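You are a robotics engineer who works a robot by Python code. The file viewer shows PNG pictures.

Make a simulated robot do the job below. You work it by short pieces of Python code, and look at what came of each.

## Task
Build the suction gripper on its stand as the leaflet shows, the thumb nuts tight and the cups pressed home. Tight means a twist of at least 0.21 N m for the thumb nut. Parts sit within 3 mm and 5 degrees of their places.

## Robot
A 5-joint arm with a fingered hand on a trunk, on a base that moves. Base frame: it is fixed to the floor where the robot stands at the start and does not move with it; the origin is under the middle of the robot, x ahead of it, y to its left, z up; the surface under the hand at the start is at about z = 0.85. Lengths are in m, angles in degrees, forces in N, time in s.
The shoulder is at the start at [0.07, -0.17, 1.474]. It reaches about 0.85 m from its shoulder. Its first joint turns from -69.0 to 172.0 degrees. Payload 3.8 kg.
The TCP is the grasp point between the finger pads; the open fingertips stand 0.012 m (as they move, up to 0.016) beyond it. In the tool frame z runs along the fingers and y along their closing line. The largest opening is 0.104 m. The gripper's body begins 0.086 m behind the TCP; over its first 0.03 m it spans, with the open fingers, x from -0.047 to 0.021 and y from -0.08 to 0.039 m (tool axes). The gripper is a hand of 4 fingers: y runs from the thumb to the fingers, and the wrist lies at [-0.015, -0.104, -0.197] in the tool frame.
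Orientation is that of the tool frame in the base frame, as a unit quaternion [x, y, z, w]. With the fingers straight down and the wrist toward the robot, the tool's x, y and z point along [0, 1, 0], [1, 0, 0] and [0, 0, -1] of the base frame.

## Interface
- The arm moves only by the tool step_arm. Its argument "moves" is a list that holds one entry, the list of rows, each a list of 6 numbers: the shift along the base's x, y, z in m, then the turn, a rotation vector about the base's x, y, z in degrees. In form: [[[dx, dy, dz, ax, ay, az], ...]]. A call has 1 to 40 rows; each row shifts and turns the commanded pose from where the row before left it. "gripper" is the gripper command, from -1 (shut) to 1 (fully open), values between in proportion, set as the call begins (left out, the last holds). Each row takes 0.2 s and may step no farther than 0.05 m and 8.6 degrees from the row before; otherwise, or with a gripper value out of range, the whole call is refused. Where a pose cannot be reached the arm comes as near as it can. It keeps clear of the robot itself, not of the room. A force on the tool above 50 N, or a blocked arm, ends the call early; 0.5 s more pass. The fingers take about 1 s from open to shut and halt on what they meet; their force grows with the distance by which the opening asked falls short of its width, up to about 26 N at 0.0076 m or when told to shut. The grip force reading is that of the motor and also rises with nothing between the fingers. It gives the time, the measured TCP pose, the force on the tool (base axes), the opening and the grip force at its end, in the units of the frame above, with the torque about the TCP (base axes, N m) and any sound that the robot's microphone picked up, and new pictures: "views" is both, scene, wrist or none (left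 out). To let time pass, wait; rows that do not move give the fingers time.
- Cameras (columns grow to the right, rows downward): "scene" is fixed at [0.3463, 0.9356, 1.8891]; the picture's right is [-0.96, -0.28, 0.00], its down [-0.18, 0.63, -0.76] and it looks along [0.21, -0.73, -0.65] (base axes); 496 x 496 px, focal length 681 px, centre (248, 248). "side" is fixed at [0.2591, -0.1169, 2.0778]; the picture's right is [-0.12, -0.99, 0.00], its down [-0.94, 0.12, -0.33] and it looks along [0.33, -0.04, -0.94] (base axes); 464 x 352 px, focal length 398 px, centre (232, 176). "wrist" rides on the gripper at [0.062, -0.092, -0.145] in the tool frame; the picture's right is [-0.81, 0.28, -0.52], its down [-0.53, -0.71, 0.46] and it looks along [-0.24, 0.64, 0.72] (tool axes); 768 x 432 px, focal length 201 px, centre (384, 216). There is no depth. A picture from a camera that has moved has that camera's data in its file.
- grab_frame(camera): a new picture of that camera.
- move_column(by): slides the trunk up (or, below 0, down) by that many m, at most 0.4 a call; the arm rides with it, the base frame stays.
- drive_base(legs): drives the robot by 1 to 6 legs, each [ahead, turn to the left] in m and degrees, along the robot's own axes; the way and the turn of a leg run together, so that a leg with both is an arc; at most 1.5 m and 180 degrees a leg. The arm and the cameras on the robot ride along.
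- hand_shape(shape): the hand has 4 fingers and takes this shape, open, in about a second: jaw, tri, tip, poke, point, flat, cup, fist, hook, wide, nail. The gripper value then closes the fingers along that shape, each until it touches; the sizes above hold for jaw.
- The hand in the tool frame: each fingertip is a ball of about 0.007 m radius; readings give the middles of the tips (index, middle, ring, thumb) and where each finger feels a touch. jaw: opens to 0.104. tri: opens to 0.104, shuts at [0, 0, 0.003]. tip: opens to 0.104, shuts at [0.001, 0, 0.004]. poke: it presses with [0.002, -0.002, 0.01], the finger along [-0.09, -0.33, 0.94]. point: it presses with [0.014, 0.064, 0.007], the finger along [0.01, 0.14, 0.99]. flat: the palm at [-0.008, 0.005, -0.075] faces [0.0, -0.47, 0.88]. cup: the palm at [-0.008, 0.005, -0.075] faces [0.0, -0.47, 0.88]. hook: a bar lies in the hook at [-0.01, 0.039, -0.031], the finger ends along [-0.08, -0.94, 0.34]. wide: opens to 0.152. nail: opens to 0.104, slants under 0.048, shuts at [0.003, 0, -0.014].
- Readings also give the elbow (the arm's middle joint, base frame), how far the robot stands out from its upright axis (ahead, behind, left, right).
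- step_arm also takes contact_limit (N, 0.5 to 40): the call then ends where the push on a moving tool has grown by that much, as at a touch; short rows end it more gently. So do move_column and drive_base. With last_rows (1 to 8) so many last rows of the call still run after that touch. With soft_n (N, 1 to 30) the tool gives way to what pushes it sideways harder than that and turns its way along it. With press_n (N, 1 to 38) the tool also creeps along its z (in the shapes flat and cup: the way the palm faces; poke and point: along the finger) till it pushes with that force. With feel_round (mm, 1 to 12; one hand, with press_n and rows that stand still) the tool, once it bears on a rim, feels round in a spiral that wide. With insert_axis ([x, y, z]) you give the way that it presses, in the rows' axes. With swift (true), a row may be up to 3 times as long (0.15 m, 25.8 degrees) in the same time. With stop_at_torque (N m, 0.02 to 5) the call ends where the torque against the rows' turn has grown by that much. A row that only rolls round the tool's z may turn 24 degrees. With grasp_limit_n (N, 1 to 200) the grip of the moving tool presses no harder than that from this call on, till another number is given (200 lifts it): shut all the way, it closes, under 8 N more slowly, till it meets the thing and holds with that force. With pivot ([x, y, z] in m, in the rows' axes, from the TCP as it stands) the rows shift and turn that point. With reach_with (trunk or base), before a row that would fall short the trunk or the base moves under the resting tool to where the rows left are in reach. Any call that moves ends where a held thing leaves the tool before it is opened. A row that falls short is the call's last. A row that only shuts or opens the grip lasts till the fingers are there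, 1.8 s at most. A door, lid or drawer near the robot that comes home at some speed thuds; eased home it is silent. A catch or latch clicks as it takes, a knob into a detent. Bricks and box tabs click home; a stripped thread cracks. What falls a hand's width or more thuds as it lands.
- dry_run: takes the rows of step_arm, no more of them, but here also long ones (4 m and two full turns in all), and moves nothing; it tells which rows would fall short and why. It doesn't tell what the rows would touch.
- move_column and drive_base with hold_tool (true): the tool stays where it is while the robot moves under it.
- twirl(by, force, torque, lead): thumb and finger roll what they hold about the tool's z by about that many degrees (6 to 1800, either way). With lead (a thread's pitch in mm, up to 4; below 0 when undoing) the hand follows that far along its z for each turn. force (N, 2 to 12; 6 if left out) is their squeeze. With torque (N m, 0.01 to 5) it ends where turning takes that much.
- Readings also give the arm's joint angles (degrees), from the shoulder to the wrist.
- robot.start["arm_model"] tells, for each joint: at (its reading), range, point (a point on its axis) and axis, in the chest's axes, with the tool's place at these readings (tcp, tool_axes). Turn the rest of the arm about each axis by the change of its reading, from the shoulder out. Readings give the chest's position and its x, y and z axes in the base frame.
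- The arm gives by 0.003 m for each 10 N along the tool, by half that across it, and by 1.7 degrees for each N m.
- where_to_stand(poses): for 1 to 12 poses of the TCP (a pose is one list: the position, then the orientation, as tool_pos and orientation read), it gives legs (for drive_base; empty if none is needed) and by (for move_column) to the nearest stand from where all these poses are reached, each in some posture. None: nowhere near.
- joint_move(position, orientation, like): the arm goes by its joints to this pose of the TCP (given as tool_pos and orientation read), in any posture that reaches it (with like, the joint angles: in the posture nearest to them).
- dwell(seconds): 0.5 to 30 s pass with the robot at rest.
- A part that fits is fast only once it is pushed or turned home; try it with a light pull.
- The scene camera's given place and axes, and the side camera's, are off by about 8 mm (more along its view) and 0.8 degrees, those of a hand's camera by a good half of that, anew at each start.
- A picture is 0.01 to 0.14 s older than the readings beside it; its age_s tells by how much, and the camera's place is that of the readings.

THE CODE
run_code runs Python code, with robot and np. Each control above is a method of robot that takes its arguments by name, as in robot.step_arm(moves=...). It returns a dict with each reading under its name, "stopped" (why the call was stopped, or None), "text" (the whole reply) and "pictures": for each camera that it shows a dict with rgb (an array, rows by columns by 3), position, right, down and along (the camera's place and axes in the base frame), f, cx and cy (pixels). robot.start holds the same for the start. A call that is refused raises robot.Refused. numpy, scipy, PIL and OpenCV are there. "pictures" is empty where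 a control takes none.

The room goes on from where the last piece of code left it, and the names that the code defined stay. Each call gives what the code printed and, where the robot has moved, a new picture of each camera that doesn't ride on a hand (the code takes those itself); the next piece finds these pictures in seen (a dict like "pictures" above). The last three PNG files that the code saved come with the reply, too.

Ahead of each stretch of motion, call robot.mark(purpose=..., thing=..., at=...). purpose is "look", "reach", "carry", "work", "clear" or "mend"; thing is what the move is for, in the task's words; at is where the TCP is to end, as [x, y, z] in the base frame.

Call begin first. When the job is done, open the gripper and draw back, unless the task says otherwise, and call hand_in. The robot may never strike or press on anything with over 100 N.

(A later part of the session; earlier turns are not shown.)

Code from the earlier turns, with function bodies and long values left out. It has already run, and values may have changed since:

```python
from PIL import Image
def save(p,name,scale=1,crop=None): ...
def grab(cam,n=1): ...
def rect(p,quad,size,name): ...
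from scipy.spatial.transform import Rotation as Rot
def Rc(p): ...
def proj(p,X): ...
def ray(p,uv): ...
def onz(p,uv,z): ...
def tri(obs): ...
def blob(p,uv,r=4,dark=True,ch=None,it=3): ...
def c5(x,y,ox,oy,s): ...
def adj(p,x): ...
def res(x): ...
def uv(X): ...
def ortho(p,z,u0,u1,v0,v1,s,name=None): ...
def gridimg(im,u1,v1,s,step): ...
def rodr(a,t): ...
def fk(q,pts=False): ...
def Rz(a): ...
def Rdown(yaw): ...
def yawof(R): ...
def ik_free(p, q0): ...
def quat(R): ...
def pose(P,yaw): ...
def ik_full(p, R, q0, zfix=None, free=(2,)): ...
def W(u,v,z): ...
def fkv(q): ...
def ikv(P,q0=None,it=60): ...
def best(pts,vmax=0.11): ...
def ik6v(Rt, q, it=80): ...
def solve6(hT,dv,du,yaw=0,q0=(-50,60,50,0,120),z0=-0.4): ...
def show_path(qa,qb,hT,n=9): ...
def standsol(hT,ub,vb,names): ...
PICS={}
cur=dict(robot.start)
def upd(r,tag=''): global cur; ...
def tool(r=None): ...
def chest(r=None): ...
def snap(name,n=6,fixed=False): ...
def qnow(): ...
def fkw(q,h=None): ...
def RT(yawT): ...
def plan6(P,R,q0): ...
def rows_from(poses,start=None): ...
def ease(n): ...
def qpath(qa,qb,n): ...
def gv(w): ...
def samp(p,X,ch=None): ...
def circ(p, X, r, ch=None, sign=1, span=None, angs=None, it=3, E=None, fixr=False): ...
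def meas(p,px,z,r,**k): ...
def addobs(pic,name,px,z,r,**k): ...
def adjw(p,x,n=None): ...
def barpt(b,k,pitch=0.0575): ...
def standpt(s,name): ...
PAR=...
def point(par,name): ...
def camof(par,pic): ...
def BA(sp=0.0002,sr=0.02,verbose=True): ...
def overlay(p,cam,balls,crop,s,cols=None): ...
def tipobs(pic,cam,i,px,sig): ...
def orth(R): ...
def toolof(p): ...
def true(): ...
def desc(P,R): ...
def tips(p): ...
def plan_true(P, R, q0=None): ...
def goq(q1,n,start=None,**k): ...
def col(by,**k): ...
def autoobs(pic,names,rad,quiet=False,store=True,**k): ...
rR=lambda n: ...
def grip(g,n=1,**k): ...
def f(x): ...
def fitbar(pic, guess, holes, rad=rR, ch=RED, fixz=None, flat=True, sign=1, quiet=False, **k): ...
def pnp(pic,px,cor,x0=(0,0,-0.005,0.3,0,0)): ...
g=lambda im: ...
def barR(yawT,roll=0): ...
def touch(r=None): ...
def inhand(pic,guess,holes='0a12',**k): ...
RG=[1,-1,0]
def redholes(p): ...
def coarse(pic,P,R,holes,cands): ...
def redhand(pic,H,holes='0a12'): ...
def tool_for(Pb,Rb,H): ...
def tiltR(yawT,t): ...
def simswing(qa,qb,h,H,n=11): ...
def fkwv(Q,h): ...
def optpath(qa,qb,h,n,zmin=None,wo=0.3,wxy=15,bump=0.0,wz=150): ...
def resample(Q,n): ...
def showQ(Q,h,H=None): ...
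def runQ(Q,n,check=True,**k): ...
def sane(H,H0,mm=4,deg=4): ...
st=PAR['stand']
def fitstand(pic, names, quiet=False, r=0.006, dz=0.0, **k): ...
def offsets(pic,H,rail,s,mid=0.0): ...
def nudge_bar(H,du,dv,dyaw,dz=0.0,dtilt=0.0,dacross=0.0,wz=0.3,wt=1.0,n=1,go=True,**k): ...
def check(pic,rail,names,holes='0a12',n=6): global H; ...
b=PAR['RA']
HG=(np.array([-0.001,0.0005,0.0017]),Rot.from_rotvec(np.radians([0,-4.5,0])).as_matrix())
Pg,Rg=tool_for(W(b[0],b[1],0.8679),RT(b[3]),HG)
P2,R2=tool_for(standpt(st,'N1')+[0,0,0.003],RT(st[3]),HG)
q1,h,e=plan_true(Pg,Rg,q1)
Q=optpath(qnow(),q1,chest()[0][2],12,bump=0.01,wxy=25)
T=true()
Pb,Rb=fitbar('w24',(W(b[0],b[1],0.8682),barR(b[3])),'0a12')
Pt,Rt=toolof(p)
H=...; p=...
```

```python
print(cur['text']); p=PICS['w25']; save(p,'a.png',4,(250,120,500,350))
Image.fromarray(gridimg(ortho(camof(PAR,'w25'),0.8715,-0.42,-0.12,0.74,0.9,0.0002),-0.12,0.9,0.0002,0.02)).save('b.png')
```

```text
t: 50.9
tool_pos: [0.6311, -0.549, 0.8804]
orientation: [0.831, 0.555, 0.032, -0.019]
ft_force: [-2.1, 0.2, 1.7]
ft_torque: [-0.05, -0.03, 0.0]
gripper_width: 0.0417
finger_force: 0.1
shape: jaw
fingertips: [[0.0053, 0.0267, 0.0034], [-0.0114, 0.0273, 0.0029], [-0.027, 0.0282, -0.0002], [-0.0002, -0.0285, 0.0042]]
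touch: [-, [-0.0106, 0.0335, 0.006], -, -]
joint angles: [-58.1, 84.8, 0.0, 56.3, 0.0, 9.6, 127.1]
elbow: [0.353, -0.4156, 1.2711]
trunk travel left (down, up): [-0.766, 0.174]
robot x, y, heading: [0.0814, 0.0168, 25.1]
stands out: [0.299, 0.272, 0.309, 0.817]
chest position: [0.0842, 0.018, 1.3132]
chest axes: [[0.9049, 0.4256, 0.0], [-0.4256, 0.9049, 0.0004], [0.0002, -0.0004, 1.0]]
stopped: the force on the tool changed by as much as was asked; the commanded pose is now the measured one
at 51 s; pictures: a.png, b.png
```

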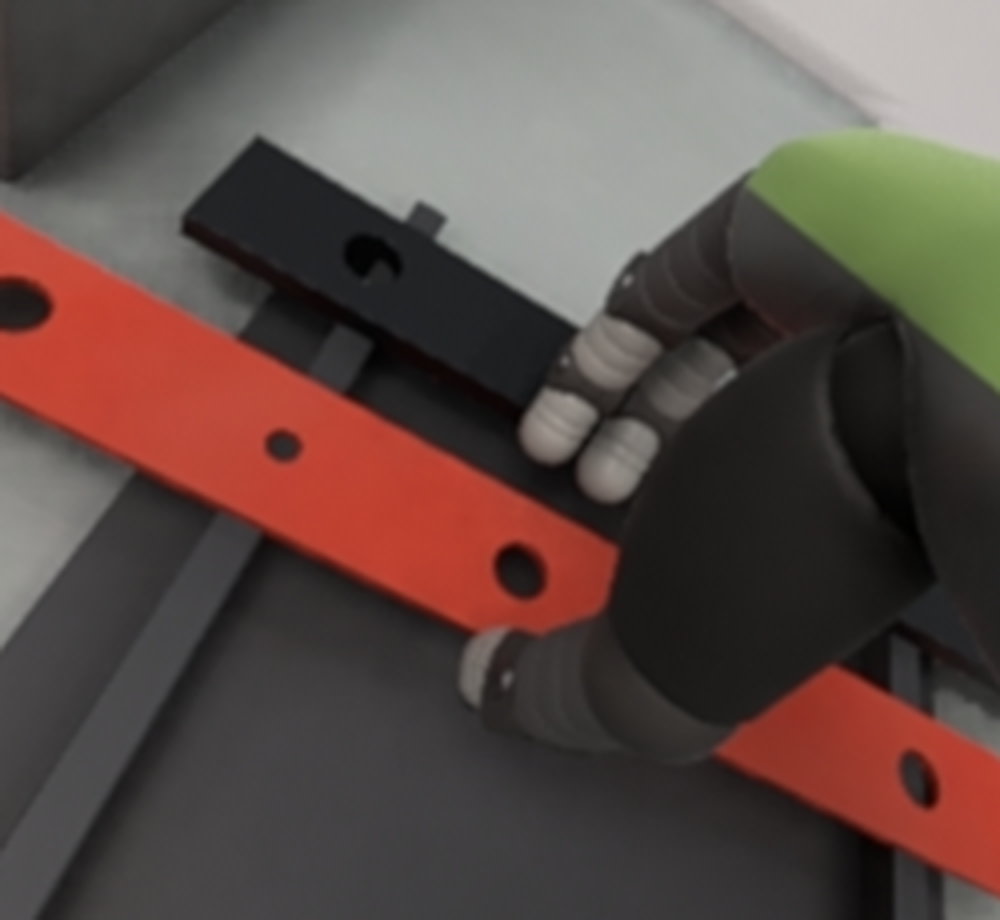

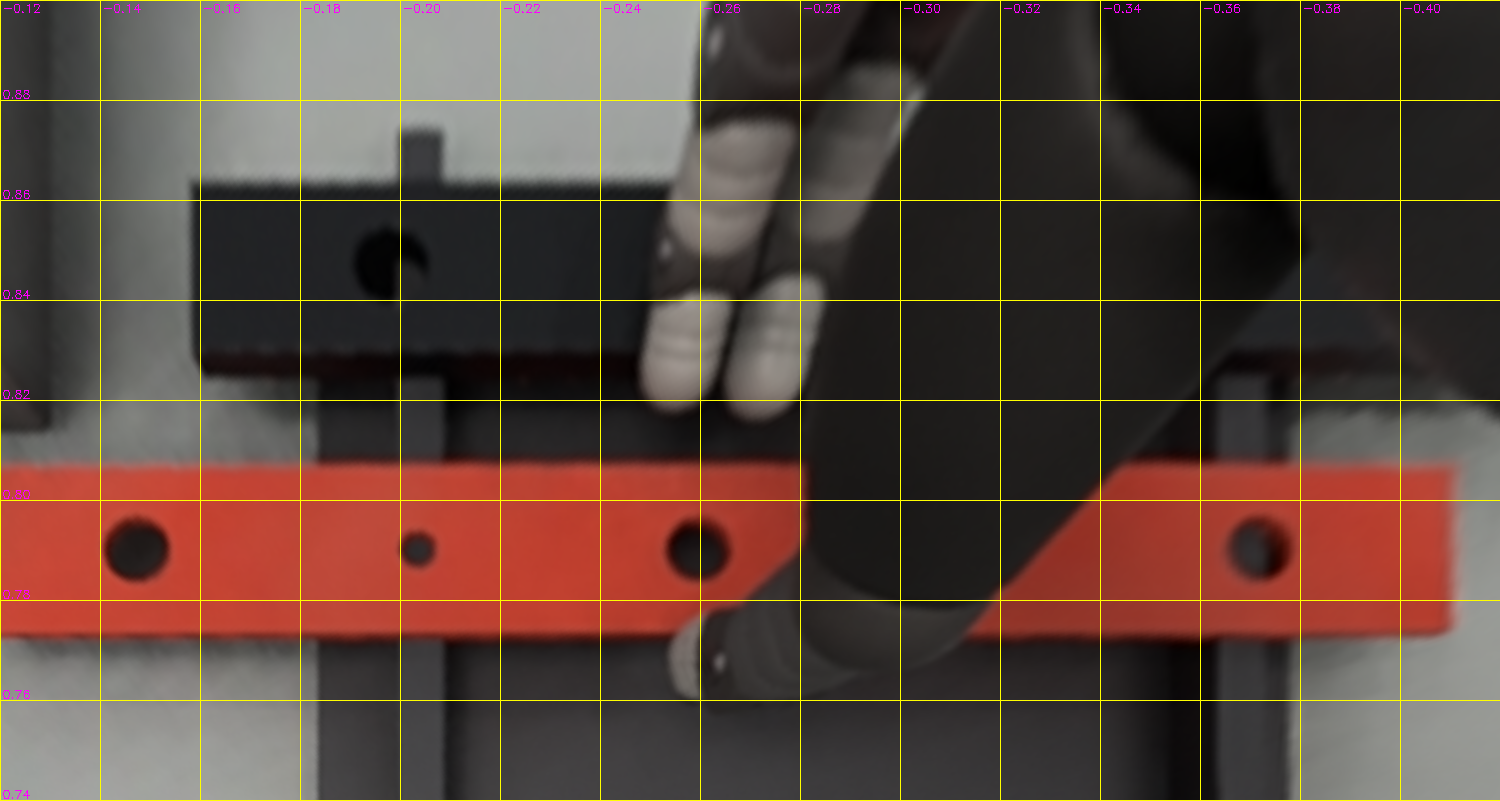

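```python
I0=(np.zeros(3),np.eye(3))
nudge_bar(I0,0,-3.3,0,dz=0,wz=0.5,wt=2)
snap('w27',6); Pb,Rb=fitbar('w27',(W(-0.2604,0.7922,0.8676),barR(0.08)),'0a12'); Pt,Rt=toolof(PICS['w27']); print(desc(Pb,Rb),'\n',desc(Pt,Rt)); touch()
col(Pb[2]+0.0015-Pt[2],contact_limit=5); touch()
snap('w28',6); Pt,Rt=toolof(PICS['w28']); H=inhand('w28',(Rt.T@(Pb-Pt),Rt.T@Rb))
```

```text
planned change [-0.   -3.3  -2.43  0.    0.13 -0.39] dq [-0.19 -0.18  0.25  0.09 -0.  ]
arm t=51.5 uvz [-0.2603  0.7911  0.8783] yawT 0.05 tilt 4.23 -0.36 F [-1.9, 0.3, 4.8] w 0.0422 ff 0.1 q [-58.7  84.9  56.7   9.4 127.5] chest 1.3128 
   0 r 6.45 e 0.10   a r 3.56 e 0.06   1 r 6.26 e 0.07   2 r 6.34 e 0.07
   res [ 0.05  0.03 -0.1   0.11  0.02 -0.2   0.04  0.06  0.01]
uvz [-0.2615  0.7924  0.8685] yawT 0.04 tilt 0.00 -0.00 
 uvz [-0.2599  0.79    0.8792] yawT 0.04 tilt 4.42 -0.33
   touch [None, [-0.012, 0.0377, 0.0039], None, None] {}
col t=52.6 uvz [-0.2609  0.7948  0.8754] yawT 0.12 tilt 4.16 0.16 F [-0.9, -0.1, 0.1] w 0.0424 ff 0.1 q [-58.3  84.7  56.9   8.8 127.1] chest 1.3097 STOP:the force on the tool changed by as much as was asked; the commanded pose is now the measured one
   touch [None, [-0.0118, 0.044, 0.001], None, None] {}
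   0 r 6.46 e 0.05   a r 3.58 e 0.03   1 r 6.34 e 0.04   2 r 6.41 e 0.08
   res [ 0.01 -0.02 -0.05  0.08  0.05 -0.08 -0.01  0.02]
  in tool [-0.0019 -0.0001  0.0067] [ 0.11 -4.13 -0.12] | world uvz [-0.2607  0.7916  0.8688] yawT 0.06 tilt 0.00 0.00
at 53 s; pictures: scene, side
```

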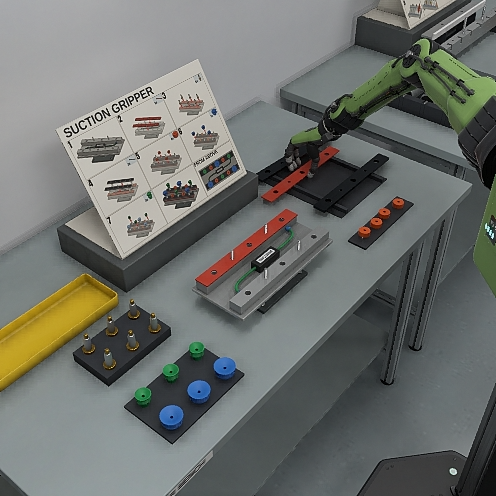

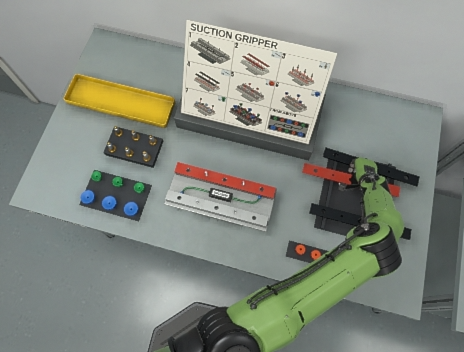

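```python
p=snap('w28',6,True); save(p,'a.png',4,(250,120,500,350))
Image.fromarray(gridimg(ortho(camof(PAR,'w28'),0.8735,-0.48,-0.12,0.74,0.92,0.00025),-0.12,0.92,0.00025,0.02)).save('b.png')
c=camof(PAR,'sc'); c['f32']=p['sc']['f32']; Image.fromarray(gridimg(ortho(c,0.8735,-0.5,-0.1,0.6,0.95,0.0004),-0.1,0.95,0.0004,0.05)).save('c.png')
nudge_bar(I0,0,-20,0,dz=-4,wz=3,wt=2,go=False)
```

```text
planned change [ -0.   -19.99  -4.85   0.01   2.54  -5.12] dq [-3.28  0.94 -1.14  6.28  3.52]
at 53 s; pictures: a.png, b.png, c.png
```

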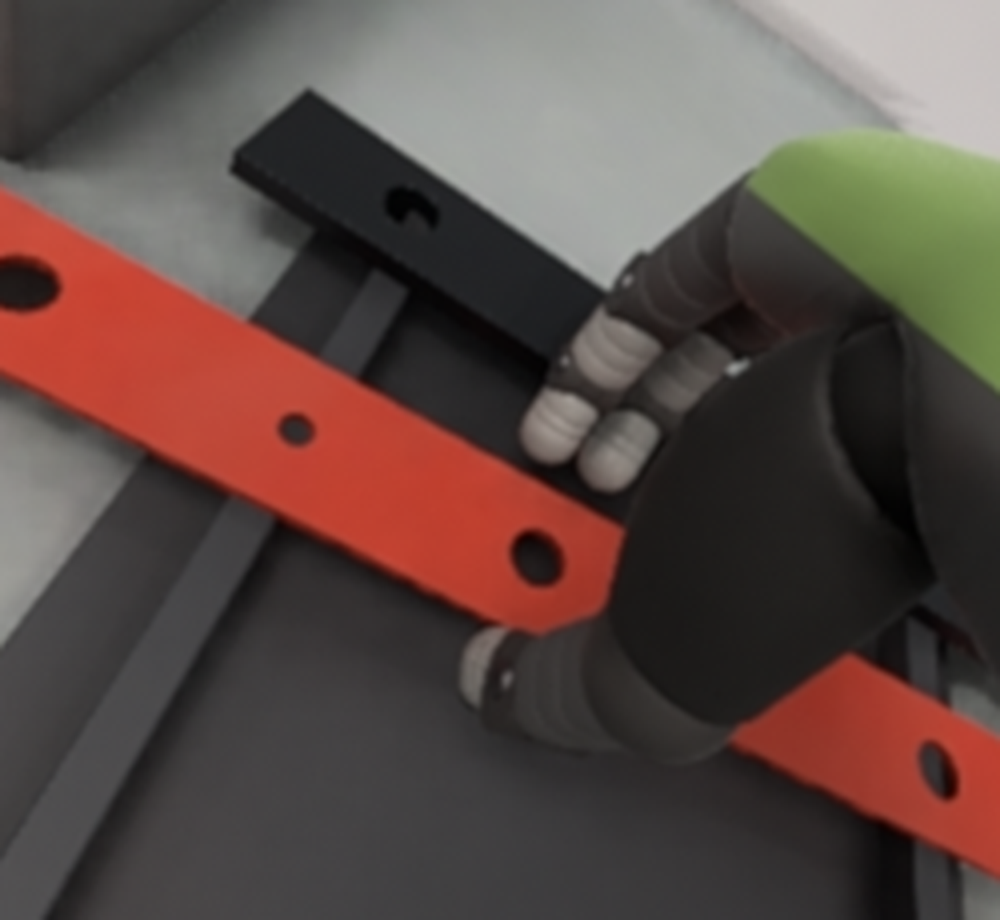

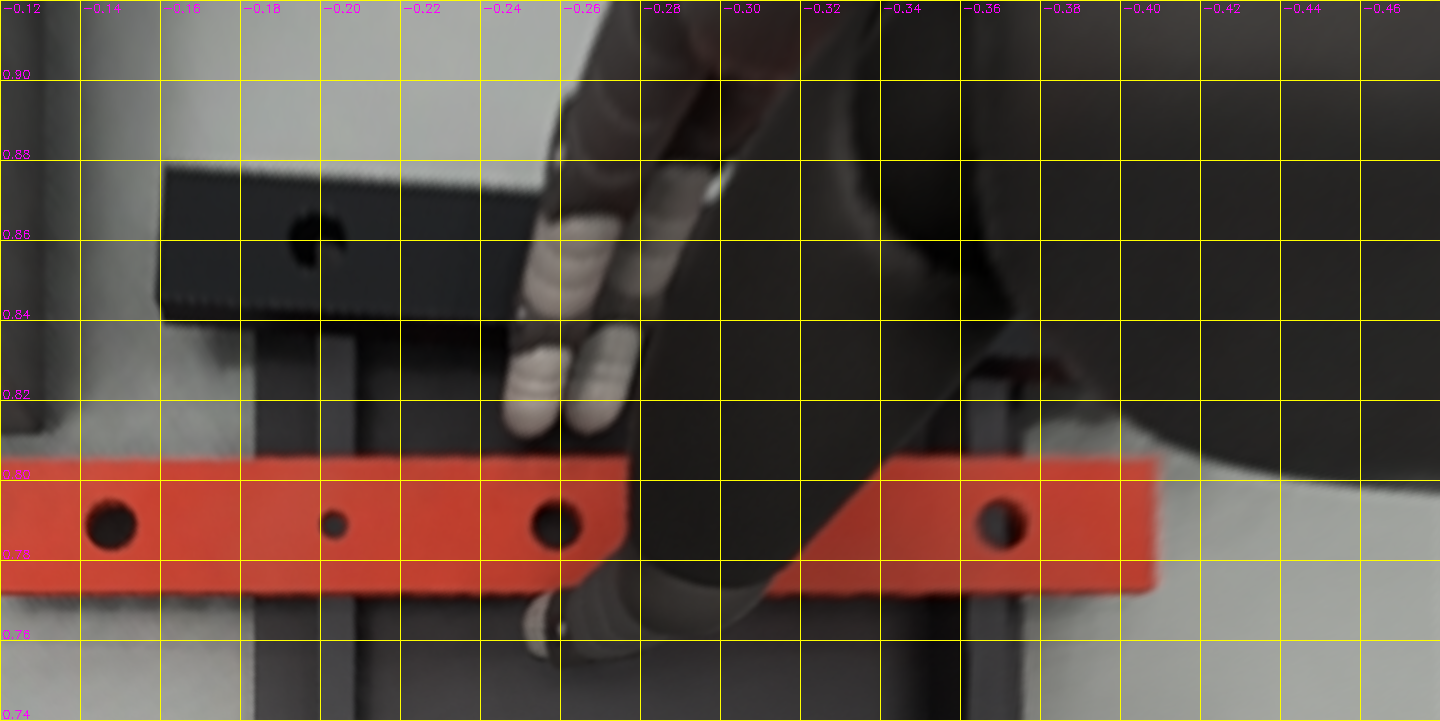

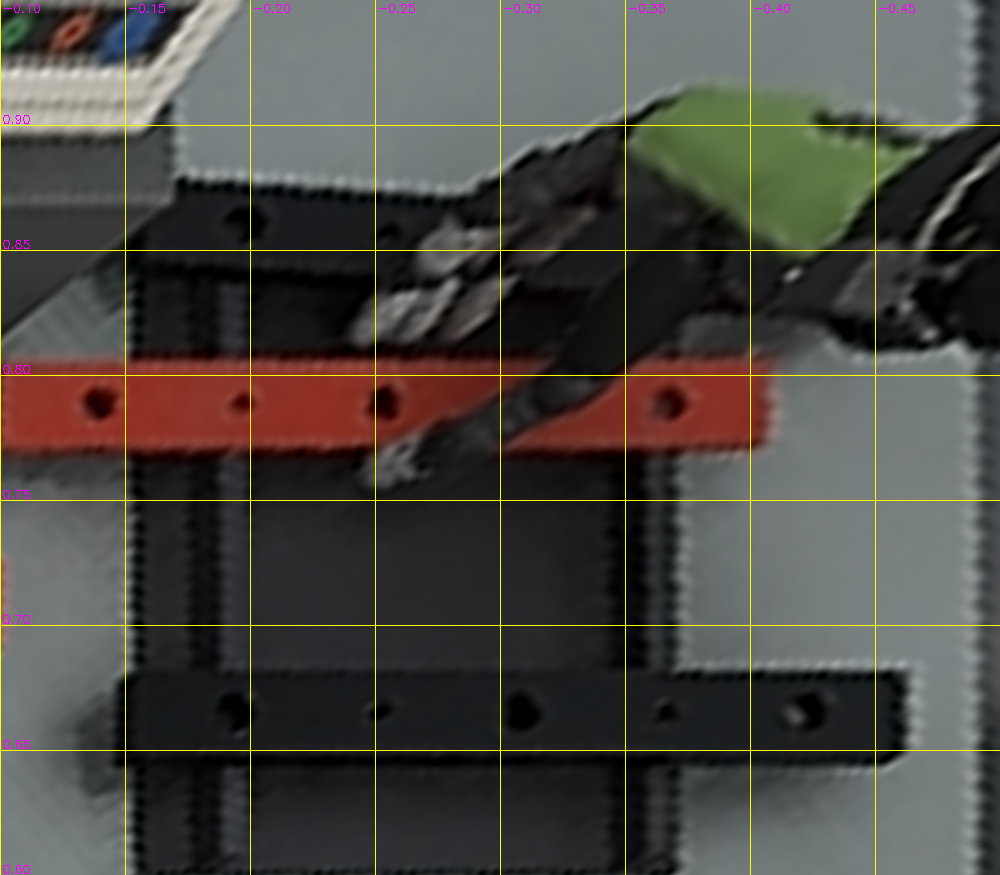

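```python
robot.mark(purpose='mend',thing='second red sealing strip, drawn clear of the black bar',at=list(map(float,W(-0.2595,0.778,0.870))))
Pt,Rt=true(); Pg2=W(-0.2595,0.7780,Pt[2]-0.0067+0.0016); Rg2=tiltR(0.05,4.4)
q1,h,e=plan_true(Pg2,Rg2); print(q1,h,chest()[0][2],e)
col(h-chest()[0][2],hold_tool=True); print(desc(*true())); touch()
q1,h,e=plan_true(Pg2,Rg2); print(q1,h,chest()[0][2],e)
showQ(np.array([qnow(),(qnow()+q1)/2,q1]),chest()[0][2])
```

```text
[-57.131   82.2833  58.5656   7.2954 124.4993] 1.3183898171187896 1.3097 4.005566395835392e-13
col t=53.2 uvz [-0.2594  0.7917  0.8772] yawT 0.29 tilt 4.20 -0.09 F [0.6, -0.7, 0.3] w 0.0423 ff 0.0 q [-58.5  84.7  56.9   9.1 127.2] chest 1.3112 
uvz [-0.2598  0.7901  0.8776] yawT 0.01 tilt 4.26 -0.14
   touch None {}
[-57.244   82.3848  58.6499   7.2459 124.6233] 1.3170668267714112 1.3112 2.6765359358685804e-13
[-58.  85.  57.   9. 127.] uvz [-0.2613  0.7904  0.8765] yawT 0.13 tilt 4.20 -0.18 
[-58.  84.  58.   8. 126.] uvz [-0.2613  0.7844  0.8701] yawT 0.15 tilt 4.27 -0.10 
[-57.  82.  59.   7. 125.] uvz [-0.261   0.7783  0.8636] yawT 0.17 tilt 4.35 -0.04
at 53 s; pictures: scene, side
```

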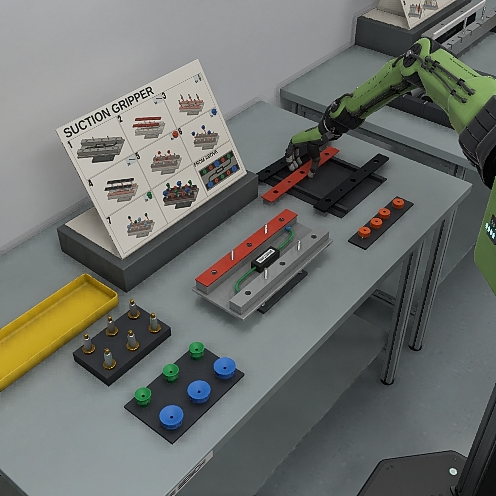

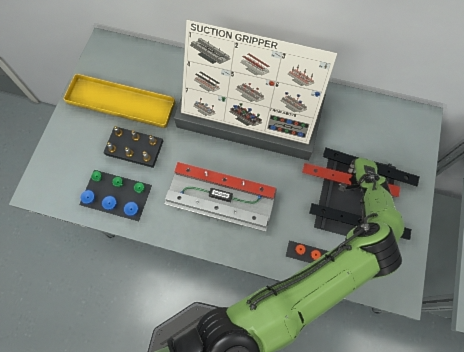

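```python
nudge_bar(I0,0,-7.6,0,dz=-7.4,wz=3,wt=2,n=2); touch()
snap('w29',6); Pt,Rt=toolof(PICS['w29']); H=redhand('w29',(np.array([-0.001,0.004,0.0016]),HG[1])); print(desc(Pt,Rt))
save(PICS['w29'],'a.png',4,(250,120,500,350))
```

```text
planned change [-0.   -7.6  -7.43  0.    0.05 -0.19] dq [ 0.34 -1.08  1.04 -0.93 -1.09]
arm t=54.0 uvz [-0.261   0.7851  0.8706] yawT 0.29 tilt 4.20 -0.09 F [0.1, 0.4, 0.0] w 0.0424 ff 0.0 q [-57.8  83.3  57.9   7.9 125.7] chest 1.3126 
   touch None {}
   0 r 6.15 e 0.11   a r 3.11 e 0.07   1 r 5.91 e 0.11   2 r 6.01 e 0.12
   res [-0.01  0.04 -0.04 -0.02  0.07 -0.06 -0.03  0.04]
  in tool [-0.0009  0.006   0.0015] [ 0.01 -4.23 -0.32] | world uvz [-0.2611  0.7898  0.8669] yawT 0.32 tilt 0.09 -0.08
uvz [-0.2603  0.7838  0.8685] yawT -0.01 tilt 4.33 -0.08
at 54 s; pictures: scene, side, a.png
```

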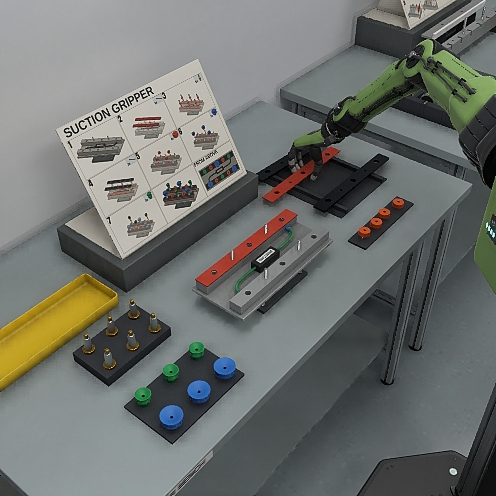

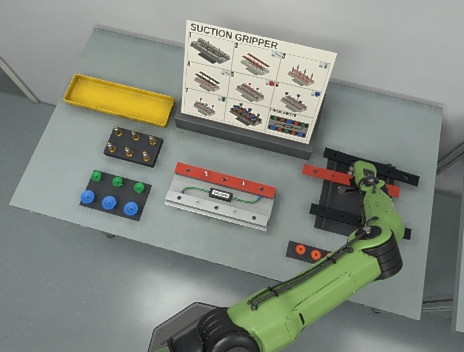

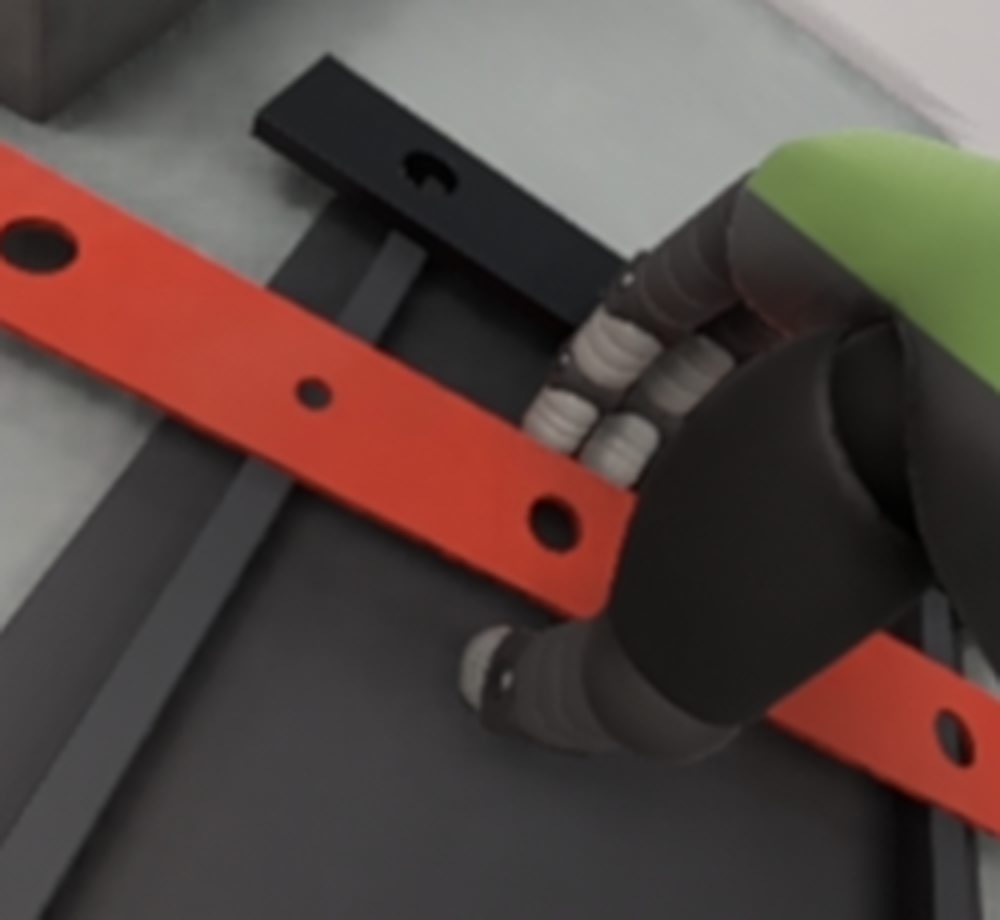

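```python
robot.mark(purpose='reach',thing='second red sealing strip',at=list(map(float,tool()[0])))
grip(-1,1,grasp_limit_n=5); p=snap('w30',6); H1=redhand('w30',(np.array([-0.001,0.001,0.0015]),H[1])); save(p,'a.png',3,(150,100,550,400))
tc=cur.get('touch')
if tc and all(t is not None and -0.002<t[2]<0.006 for t in tc):
    H=H1
    robot.mark(purpose='carry',thing='second red sealing strip',at=list(map(float,standpt(st,'N1')+[0,0,0.006])))
    col(0.012); touch(); p=snap('w31',6); H1=redhand('w31',H); save(p,'b.png',3,(150,100,550,400))
```

```text
grip t=55.3 uvz [-0.261   0.7849  0.8707] yawT 0.29 tilt 4.20 -0.09 F [0.3, 0.4, 0.3] w 0.0303 ff 4.8 q [-57.8  83.4  57.9   7.9 125.7] chest 1.3126 
   tips [[0.0059, 0.0224, 0.0044], [-0.0106, 0.0219, 0.0042], [-0.0268, 0.0209, -0.0003], [0.0014, -0.0241, 0.0032]] {'touch': [[0.006, 0.0168, 0.0039], [-0.0098, 0.0163, 0.0028], [-0.0271, 0.0153, 0.0005], [0.0, -0.0177, 0.0025]]}
   0 r 6.08 e 0.17   a r 3.16 e 0.07   1 r 5.91 e 0.15   2 r 5.97 e 0.12
   res [ 0.02 -0.01 -0.08  0.06  0.09 -0.09 -0.02  0.03]
  in tool [-0.0007  0.0005  0.0014] [-0.09 -4.24  2.49] | world uvz [-0.2607  0.7841  0.8672] yawT -2.49 tilt 0.06 -0.10
col t=56.2 uvz [-0.2596  0.785   0.8811] yawT 0.30 tilt 4.26 -0.19 F [0.5, 0.5, -0.9] w 0.0301 ff 5.1 q [-57.9  83.4  58.    7.9 125.8] chest 1.3243 
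   touch [[0.0061, 0.0158, 0.0036], [-0.0114, 0.0153, 0.0036], [-0.0265, 0.0142, 0.0001], [-0.0005, -0.0176, 0.0027]] {}
   0 r 6.15 e 0.12   a r 3.03 e 0.02   1 r 6.02 e 0.10   2 r 6.15 e 0.14
   res [ 0.04 -0.09 -0.03  0.13 -0.03 -0.01  0.03 -0.03]
  in tool [-0.0007  0.0002  0.0016] [-0.07 -5.11  2.56] | world uvz [-0.2597  0.7837  0.8797] yawT -2.51 tilt -0.93 -0.10
at 56 s; pictures: scene, side, a.png, b.png
```

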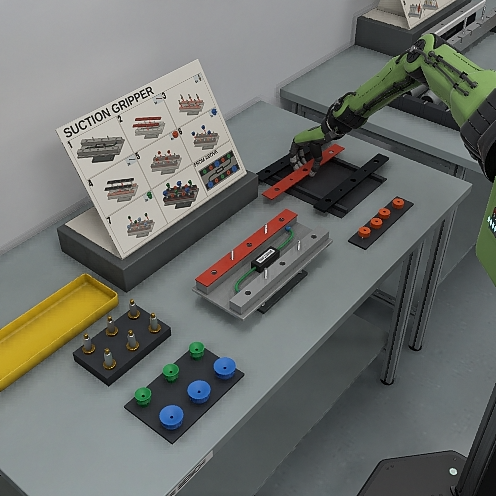

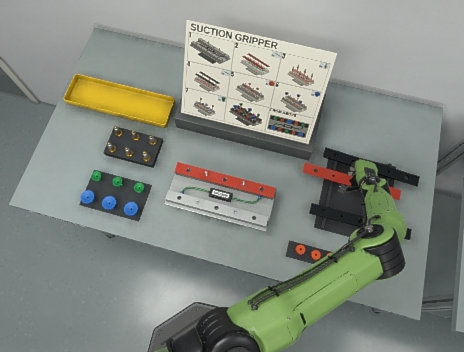

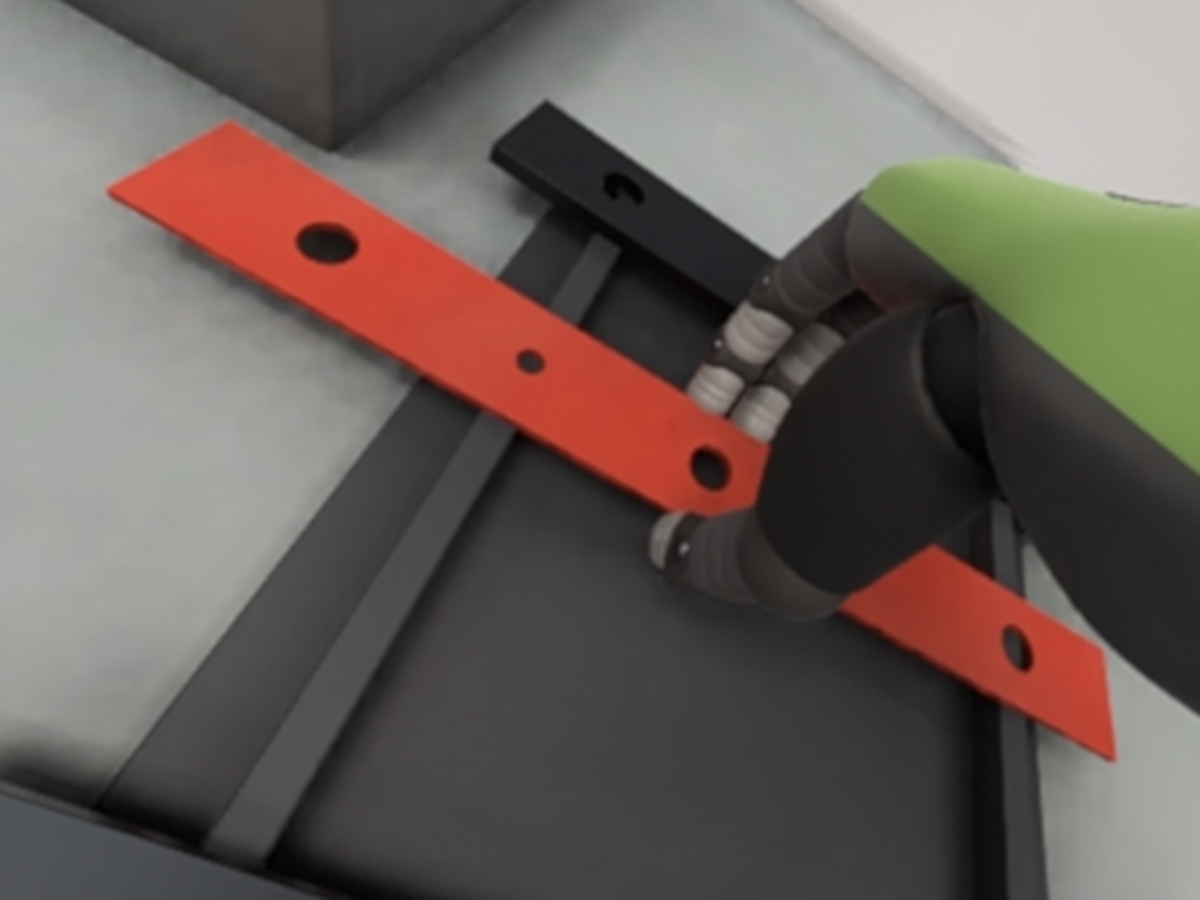

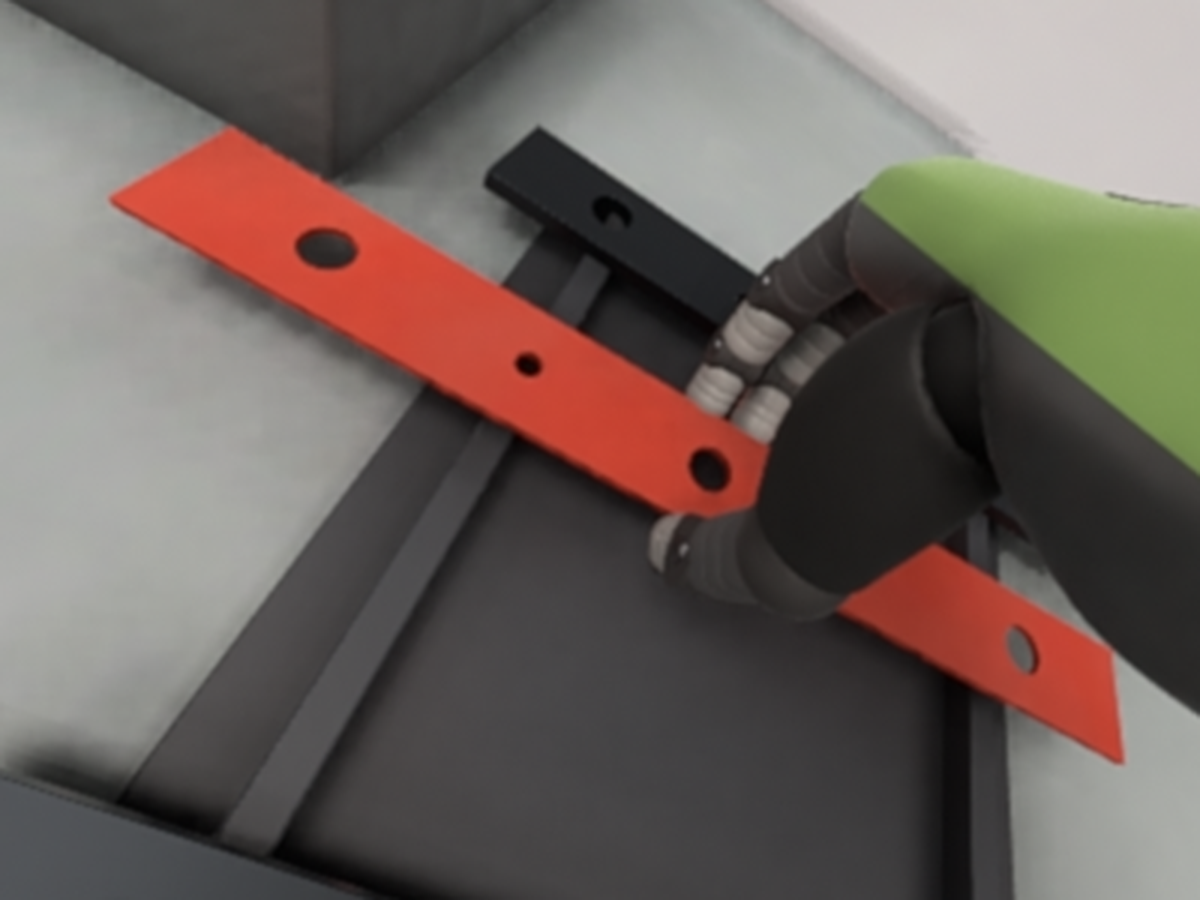

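```python
sane(H1,H); H=H1
Pg,Rg=tool_for(standpt(st,'N1')+[0,0,0.003],RT(st[3]),H); q1,h,e=plan_true(Pg,Rg,[-14,31,127,-88,64]); print(desc(Pg,Rg),q1,h,e)
Q=optpath(qnow(),q1,1.445,12,bump=0.012,wxy=20); showQ(Q,1.445,H)
```

```text
uvz [0.1206 0.5725 0.9361] yawT 2.70 tilt 5.11 0.04 [-16.3314  30.8949 123.5083 -80.766   62.9226] 1.3817633732551304 5.674185170850142e-13
[-58.  83.  58.   8. 126.] uvz [-0.2619  0.7847  1.002 ] yawT 0.09 tilt 4.22 -0.18 L [-0.108  0.792  0.998] R [-0.417  0.778  1.003]
[-55.  83.  65.   0. 123.] uvz [-0.2221  0.7882  0.9962] yawT 1.59 tilt 4.28 2.50 L [-0.068  0.791  0.993] R [-0.378  0.786  0.997]
[-51.  82.  72.  -8. 119.] uvz [-0.1829  0.7879  0.9937] yawT 2.69 tilt 4.27 5.10 L [-0.029  0.788  0.99 ] R [-0.339  0.788  0.994]
[-48.  80.  78. -15. 116.] uvz [-0.1452  0.783   0.9934] yawT 3.39 tilt 4.26 7.50 L [0.009 0.781 0.991] R [-0.301  0.786  0.993]
[-44.  78.  85. -23. 112.] uvz [-0.1093  0.7734  0.9947] yawT 3.71 tilt 4.33 9.55 L [0.045 0.771 0.992] R [-0.265  0.777  0.994]
[-41.  75.  91. -31. 107.] uvz [-0.0755  0.7591  0.9966] yawT 3.67 tilt 4.49 11.12 L [0.079 0.757 0.995] R [-0.231  0.762  0.995]
[-37.  70.  98. -39. 102.] uvz [-0.0438  0.7406  0.9984] yawT 3.32 tilt 4.74 12.06 L [0.111 0.739 0.998] R [-0.199  0.743  0.996]
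[-33.  65. 103. -46.  96.] uvz [-0.014   0.7185  0.9998] yawT 2.75 tilt 5.03 12.26 L [0.14  0.718 1.   ] R [-0.17   0.72   0.997]
[-30.  59. 109. -53.  90.] uvz [0.0141 0.6935 1.0005] yawT 2.12 tilt 5.30 11.60 L [0.169 0.695 1.001] R [-0.141  0.693  0.997]
[-26.  53. 113. -60.  84.] uvz [0.041  0.6662 1.0004] yawT 1.61 tilt 5.47 10.04 L [0.195 0.669 1.001] R [-0.115  0.664  0.996]
[-23.  46. 117. -67.  77.] uvz [0.067  0.6369 0.9998] yawT 1.41 tilt 5.50 7.55 L [0.221 0.64  1.   ] R [-0.089  0.634  0.996]
[-19.  38. 121. -74.  70.] uvz [0.0925 0.606  0.9993] yawT 1.72 tilt 5.37 4.16 L [0.247 0.609 0.999] R [-0.063  0.604  0.996]
[-16.  31. 124. -81.  63.] uvz [0.1178 0.5736 0.9993] yawT 2.74 tilt 5.14 -0.03 L [0.272 0.573 0.998] R [-0.038  0.574  0.998]
at 56 s; pictures: none, as the robot has not moved
```

```python
col(1.45-chest()[0][2]); touch()
assert not cur['stopped']
q1,h,e=plan_true(Pg,Rg,q1); Q=optpath(qnow(),q1,chest()[0][2],12,bump=0.012,wxy=20)
runQ(Q,20); touch(); print(desc(*true()))
p=snap('w32',6,True); save(p,'a.png',2)
```

```text
col t=58.2 uvz [-0.2622  0.7843  1.007 ] yawT 0.05 tilt 4.32 -0.29 F [0.6, -0.2, -0.6] w 0.0316 ff 5.4 q [-58.   83.5  58.    8.  125.9] chest 1.4505 
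   touch [[0.0066, 0.0161, 0.0043], [-0.0106, 0.0152, 0.0029], [-0.0266, 0.0144, 0.0002], [0.0001, -0.0184, 0.0035]] {}
arm t=62.6 uvz [0.1187 0.573  1.0064] yawT 2.67 tilt 5.05 0.17 F [1.2, 0.0, -0.1] w 0.0316 ff 5.0 q [-16.4  31.2 123.6 -80.7  63.1] chest 1.4522 
   touch [[0.0058, 0.0159, 0.0037], [-0.0118, 0.0147, 0.0035], [-0.0273, 0.0148, -0.0003], [0.0006, -0.0187, 0.0034]] {}
uvz [0.1191 0.5734 1.0059] yawT 2.65 tilt 5.13 0.34
at 63 s; pictures: scene, side, a.png
```

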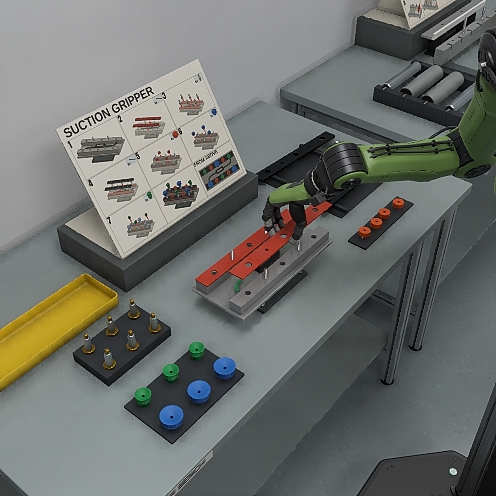

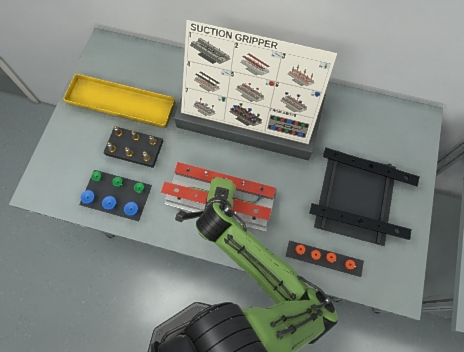

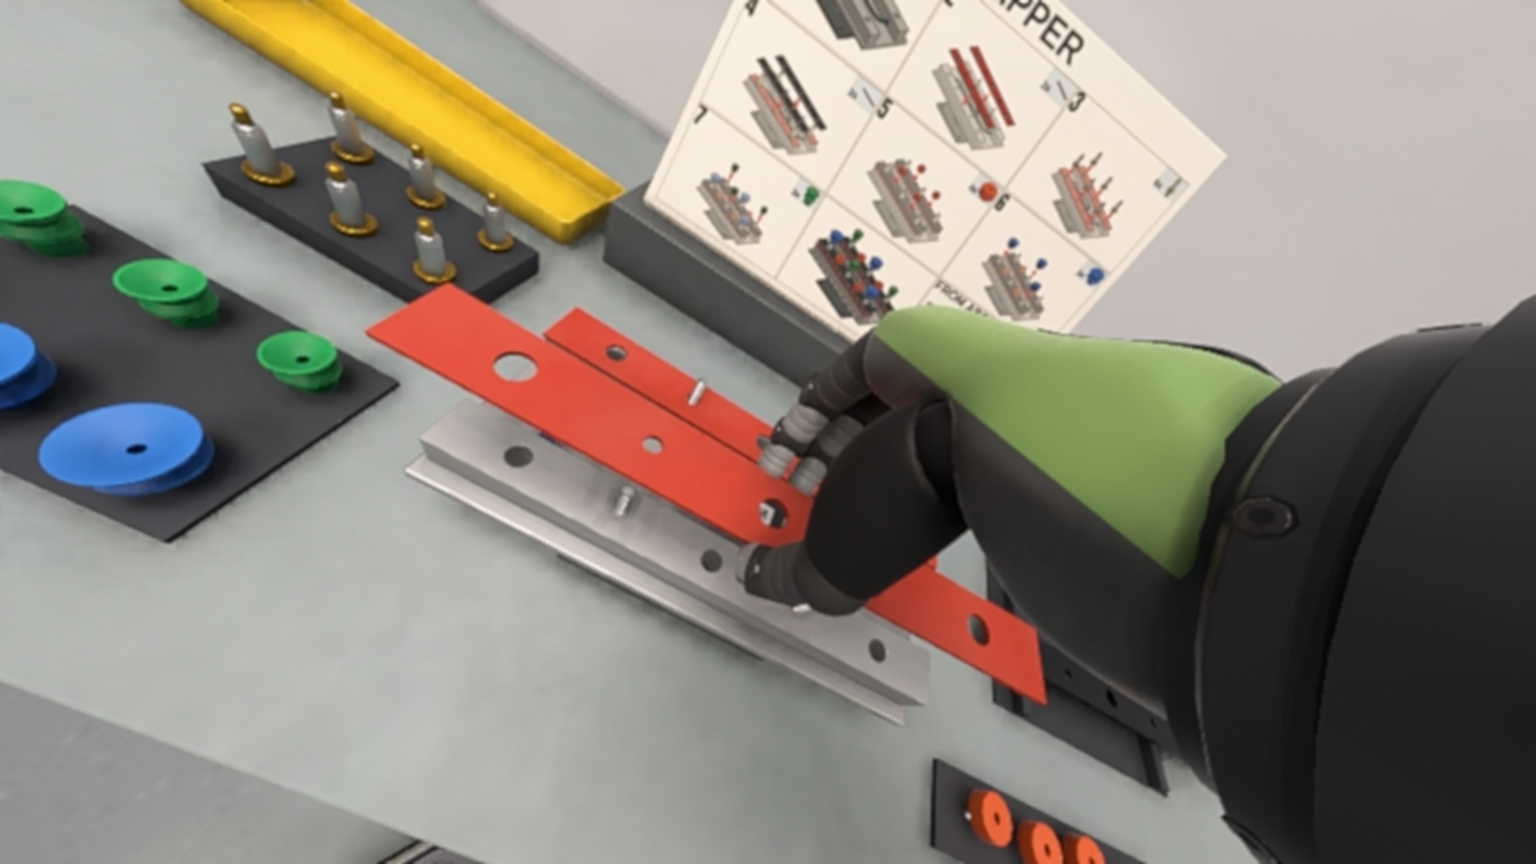

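```python
o=check('w32','N',['N0','N1','N2'])
def corr(o): 
    return -(o['a'][0]+o['b'][0])/2, -(o['a'][1]+o['b'][1])/2, np.degrees((o['a'][1]-o['b'][1])/115)
print(corr(o))
col((41-o['1'][2])/1000); touch()
o=check('w33','N',['N0','N1','N2']); print(corr(o)); save(PICS['w33'],'a.png',3,(100,100,550,432))
```

```text
in tool [-0.0011  0.0004  0.0018] [-0.05 -4.23  1.63] | world uvz [0.1182 0.5738 1.004 ] yawT 1.02 tilt 0.91 0.30
   N0 r6.20 e0.05 | N1 r6.12 e0.06 | N2 r6.03 e0.08 
   res [ 0.   -0.02 -0.    0.03  0.   -0.01] 
   stand [0.1195 0.6175 0.9308 0.0842] vs map [-0.61 -0.15 -0.61 -0.05]
  hole - stud (u,v,height) mm: {'0': [-1.3, -0.68, 74.96], 'a': [-1.29, 0.27, 74.05], '1': [-1.27, 1.21, 73.14], 'b': [-1.25, 2.15, 72.22], '2': [-1.24, 3.09, 71.31]}
(np.float64(1.2696066357504934), np.float64(-1.2090109051008935), np.float64(-0.9392102898370245))
col t=63.6 uvz [0.1189 0.5739 0.9746] yawT 2.67 tilt 5.05 0.17 F [0.0, -0.4, -0.3] w 0.0316 ff 5.2 q [-16.2  31.1 123.6 -80.9  63. ] chest 1.4192 
   touch [[0.0054, 0.0153, 0.0039], [-0.0107, 0.0156, 0.0031], [-0.0271, 0.015, 0.0009], [-0.0004, -0.0175, 0.0029]] {}
  in tool [-0.0012  0.0002  0.0017] [-0.05 -4.17  1.64] | world uvz [0.1201 0.5735 0.9738] yawT 0.93 tilt 1.01 0.37
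   N0 r5.94 e0.27 | N1 r5.79 e0.33 | N2 r6.27 e0.13 
   res [-0.03 -0.04  0.43  0.05 -0.09 -0.01] 
   stand [0.1213 0.6169 0.9325 0.1287] vs map [ 1.18 -0.65  1.09 -0.01]
  hole - stud (u,v,height) mm: {'0': [-1.11, -0.15, 43.28], 'a': [-1.09, 0.65, 42.27], '1': [-1.07, 1.46, 41.26], 'b': [-1.06, 2.26, 40.24], '2': [-1.04, 3.07, 39.23]}
(np.float64(1.0723259920900896), np.float64(-1.4580670714921529), np.float64(-0.8013031625666938))
at 64 s; pictures: scene, side, a.png
```

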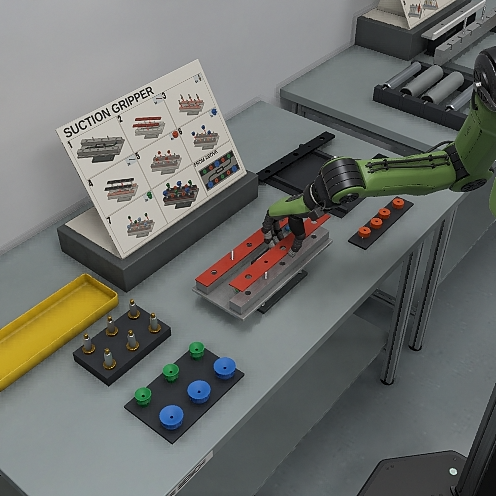

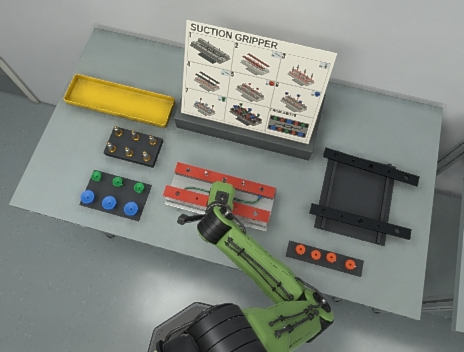

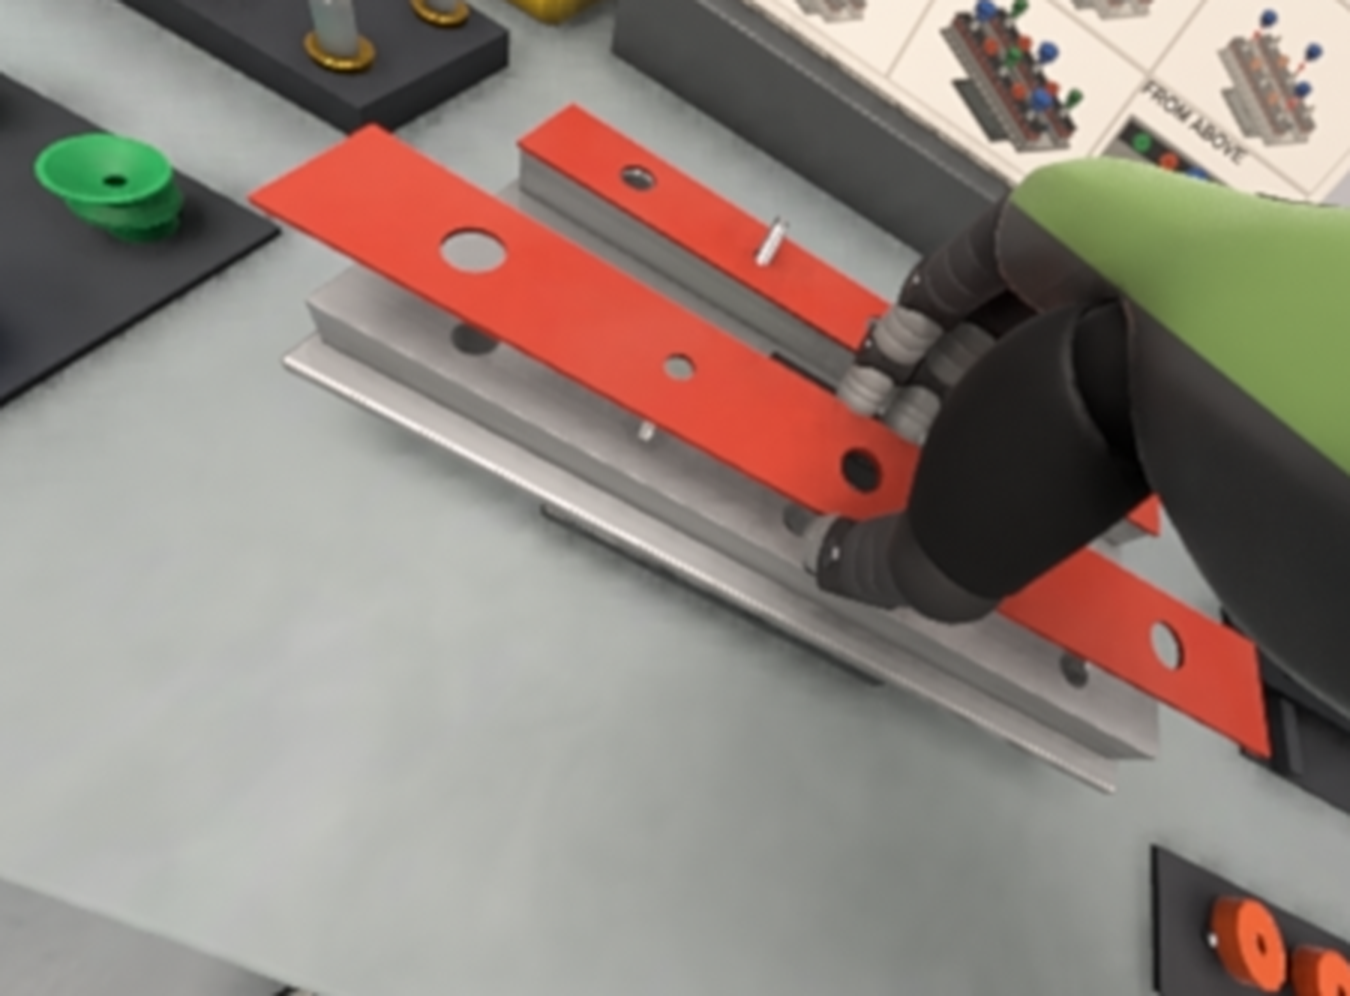

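```python
def check(pic,rail,names,holes='0a12',n=6,**k):
    global H
    p=snap(pic,n); H1=inhand(pic,H,holes,ch=RG,quiet=True); sane(H1,H); H=H1
    s,ob=fitstand(pic,names,**k); return offsets(pic,H,rail,s)
NEAR=dict(angs=np.arange(75,286,7.5),fixr=True,r=0.0061)
s,ob=fitstand('w33',['N0','N2'],**NEAR); o=offsets('w33',H,'N',s); print(corr(o))
nudge_bar(H,1.2,-1.3,-0.88,dz=0,dtilt=-0.5); touch()
o=check('w34','N',['N0','N2'],**NEAR); print(corr(o))
```

```text
N0 r6.10 e0.09 | N2 r6.10 e0.09 
   res [-0.  0.  0. -0.] 
   stand [0.1212 0.6169 0.9327 0.0109] vs map [ 1.06 -0.66  1.21 -0.13]
  hole - stud (u,v,height) mm: {'0': [-1.08, -0.38, 43.15], 'a': [-1.06, 0.54, 42.14], '1': [-1.04, 1.46, 41.13], 'b': [-1.03, 2.38, 40.12], '2': [-1.01, 3.31, 39.1]}
(np.float64(1.043251925074609), np.float64(-1.4616185971223494), np.float64(-0.9187495812458414))
  planned change [ 1.2  -1.3   1.13 -0.88  0.27 -0.4 ] dq [ 0.35 -0.35  0.22 -0.96  0.52]
arm t=64.2 uvz [0.1193 0.5727 0.9755] yawT 1.71 tilt 5.28 -0.41 F [-0.2, -0.6, -0.3] w 0.0316 ff 5.4 q [-15.9  30.7 123.8 -82.1  63.5] chest 1.4193 
   touch [[0.0062, 0.0157, 0.0039], [-0.0109, 0.015, 0.0033], [-0.0273, 0.015, -0.0003], [-0.0001, -0.0183, 0.0033]] {}
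  in tool [-0.0011  0.0003  0.0017] [-0.05 -4.21  1.68] | world uvz [0.1194 0.5712 0.9729] yawT -0.03 tilt 1.07 -0.35
   N0 r6.10 e0.14 | N2 r6.10 e0.06 
   res [ 0. -0.  0.  0.] 
   stand [ 0.1194  0.6166  0.9315 -0.0107] vs map [-0.74 -1.    0.04 -0.15]
  hole - stud (u,v,height) mm: {'0': [-0.01, -0.39, 43.57], 'a': [0.0, -0.42, 42.5], '1': [0.01, -0.45, 41.42], 'b': [0.02, -0.48, 40.35], '2': [0.03, -0.51, 39.27]}
(np.float64(-0.01053861585035773), np.float64(0.45106368081382353), np.float64(0.028750046375924064))
at 64 s; pictures: scene, side
```

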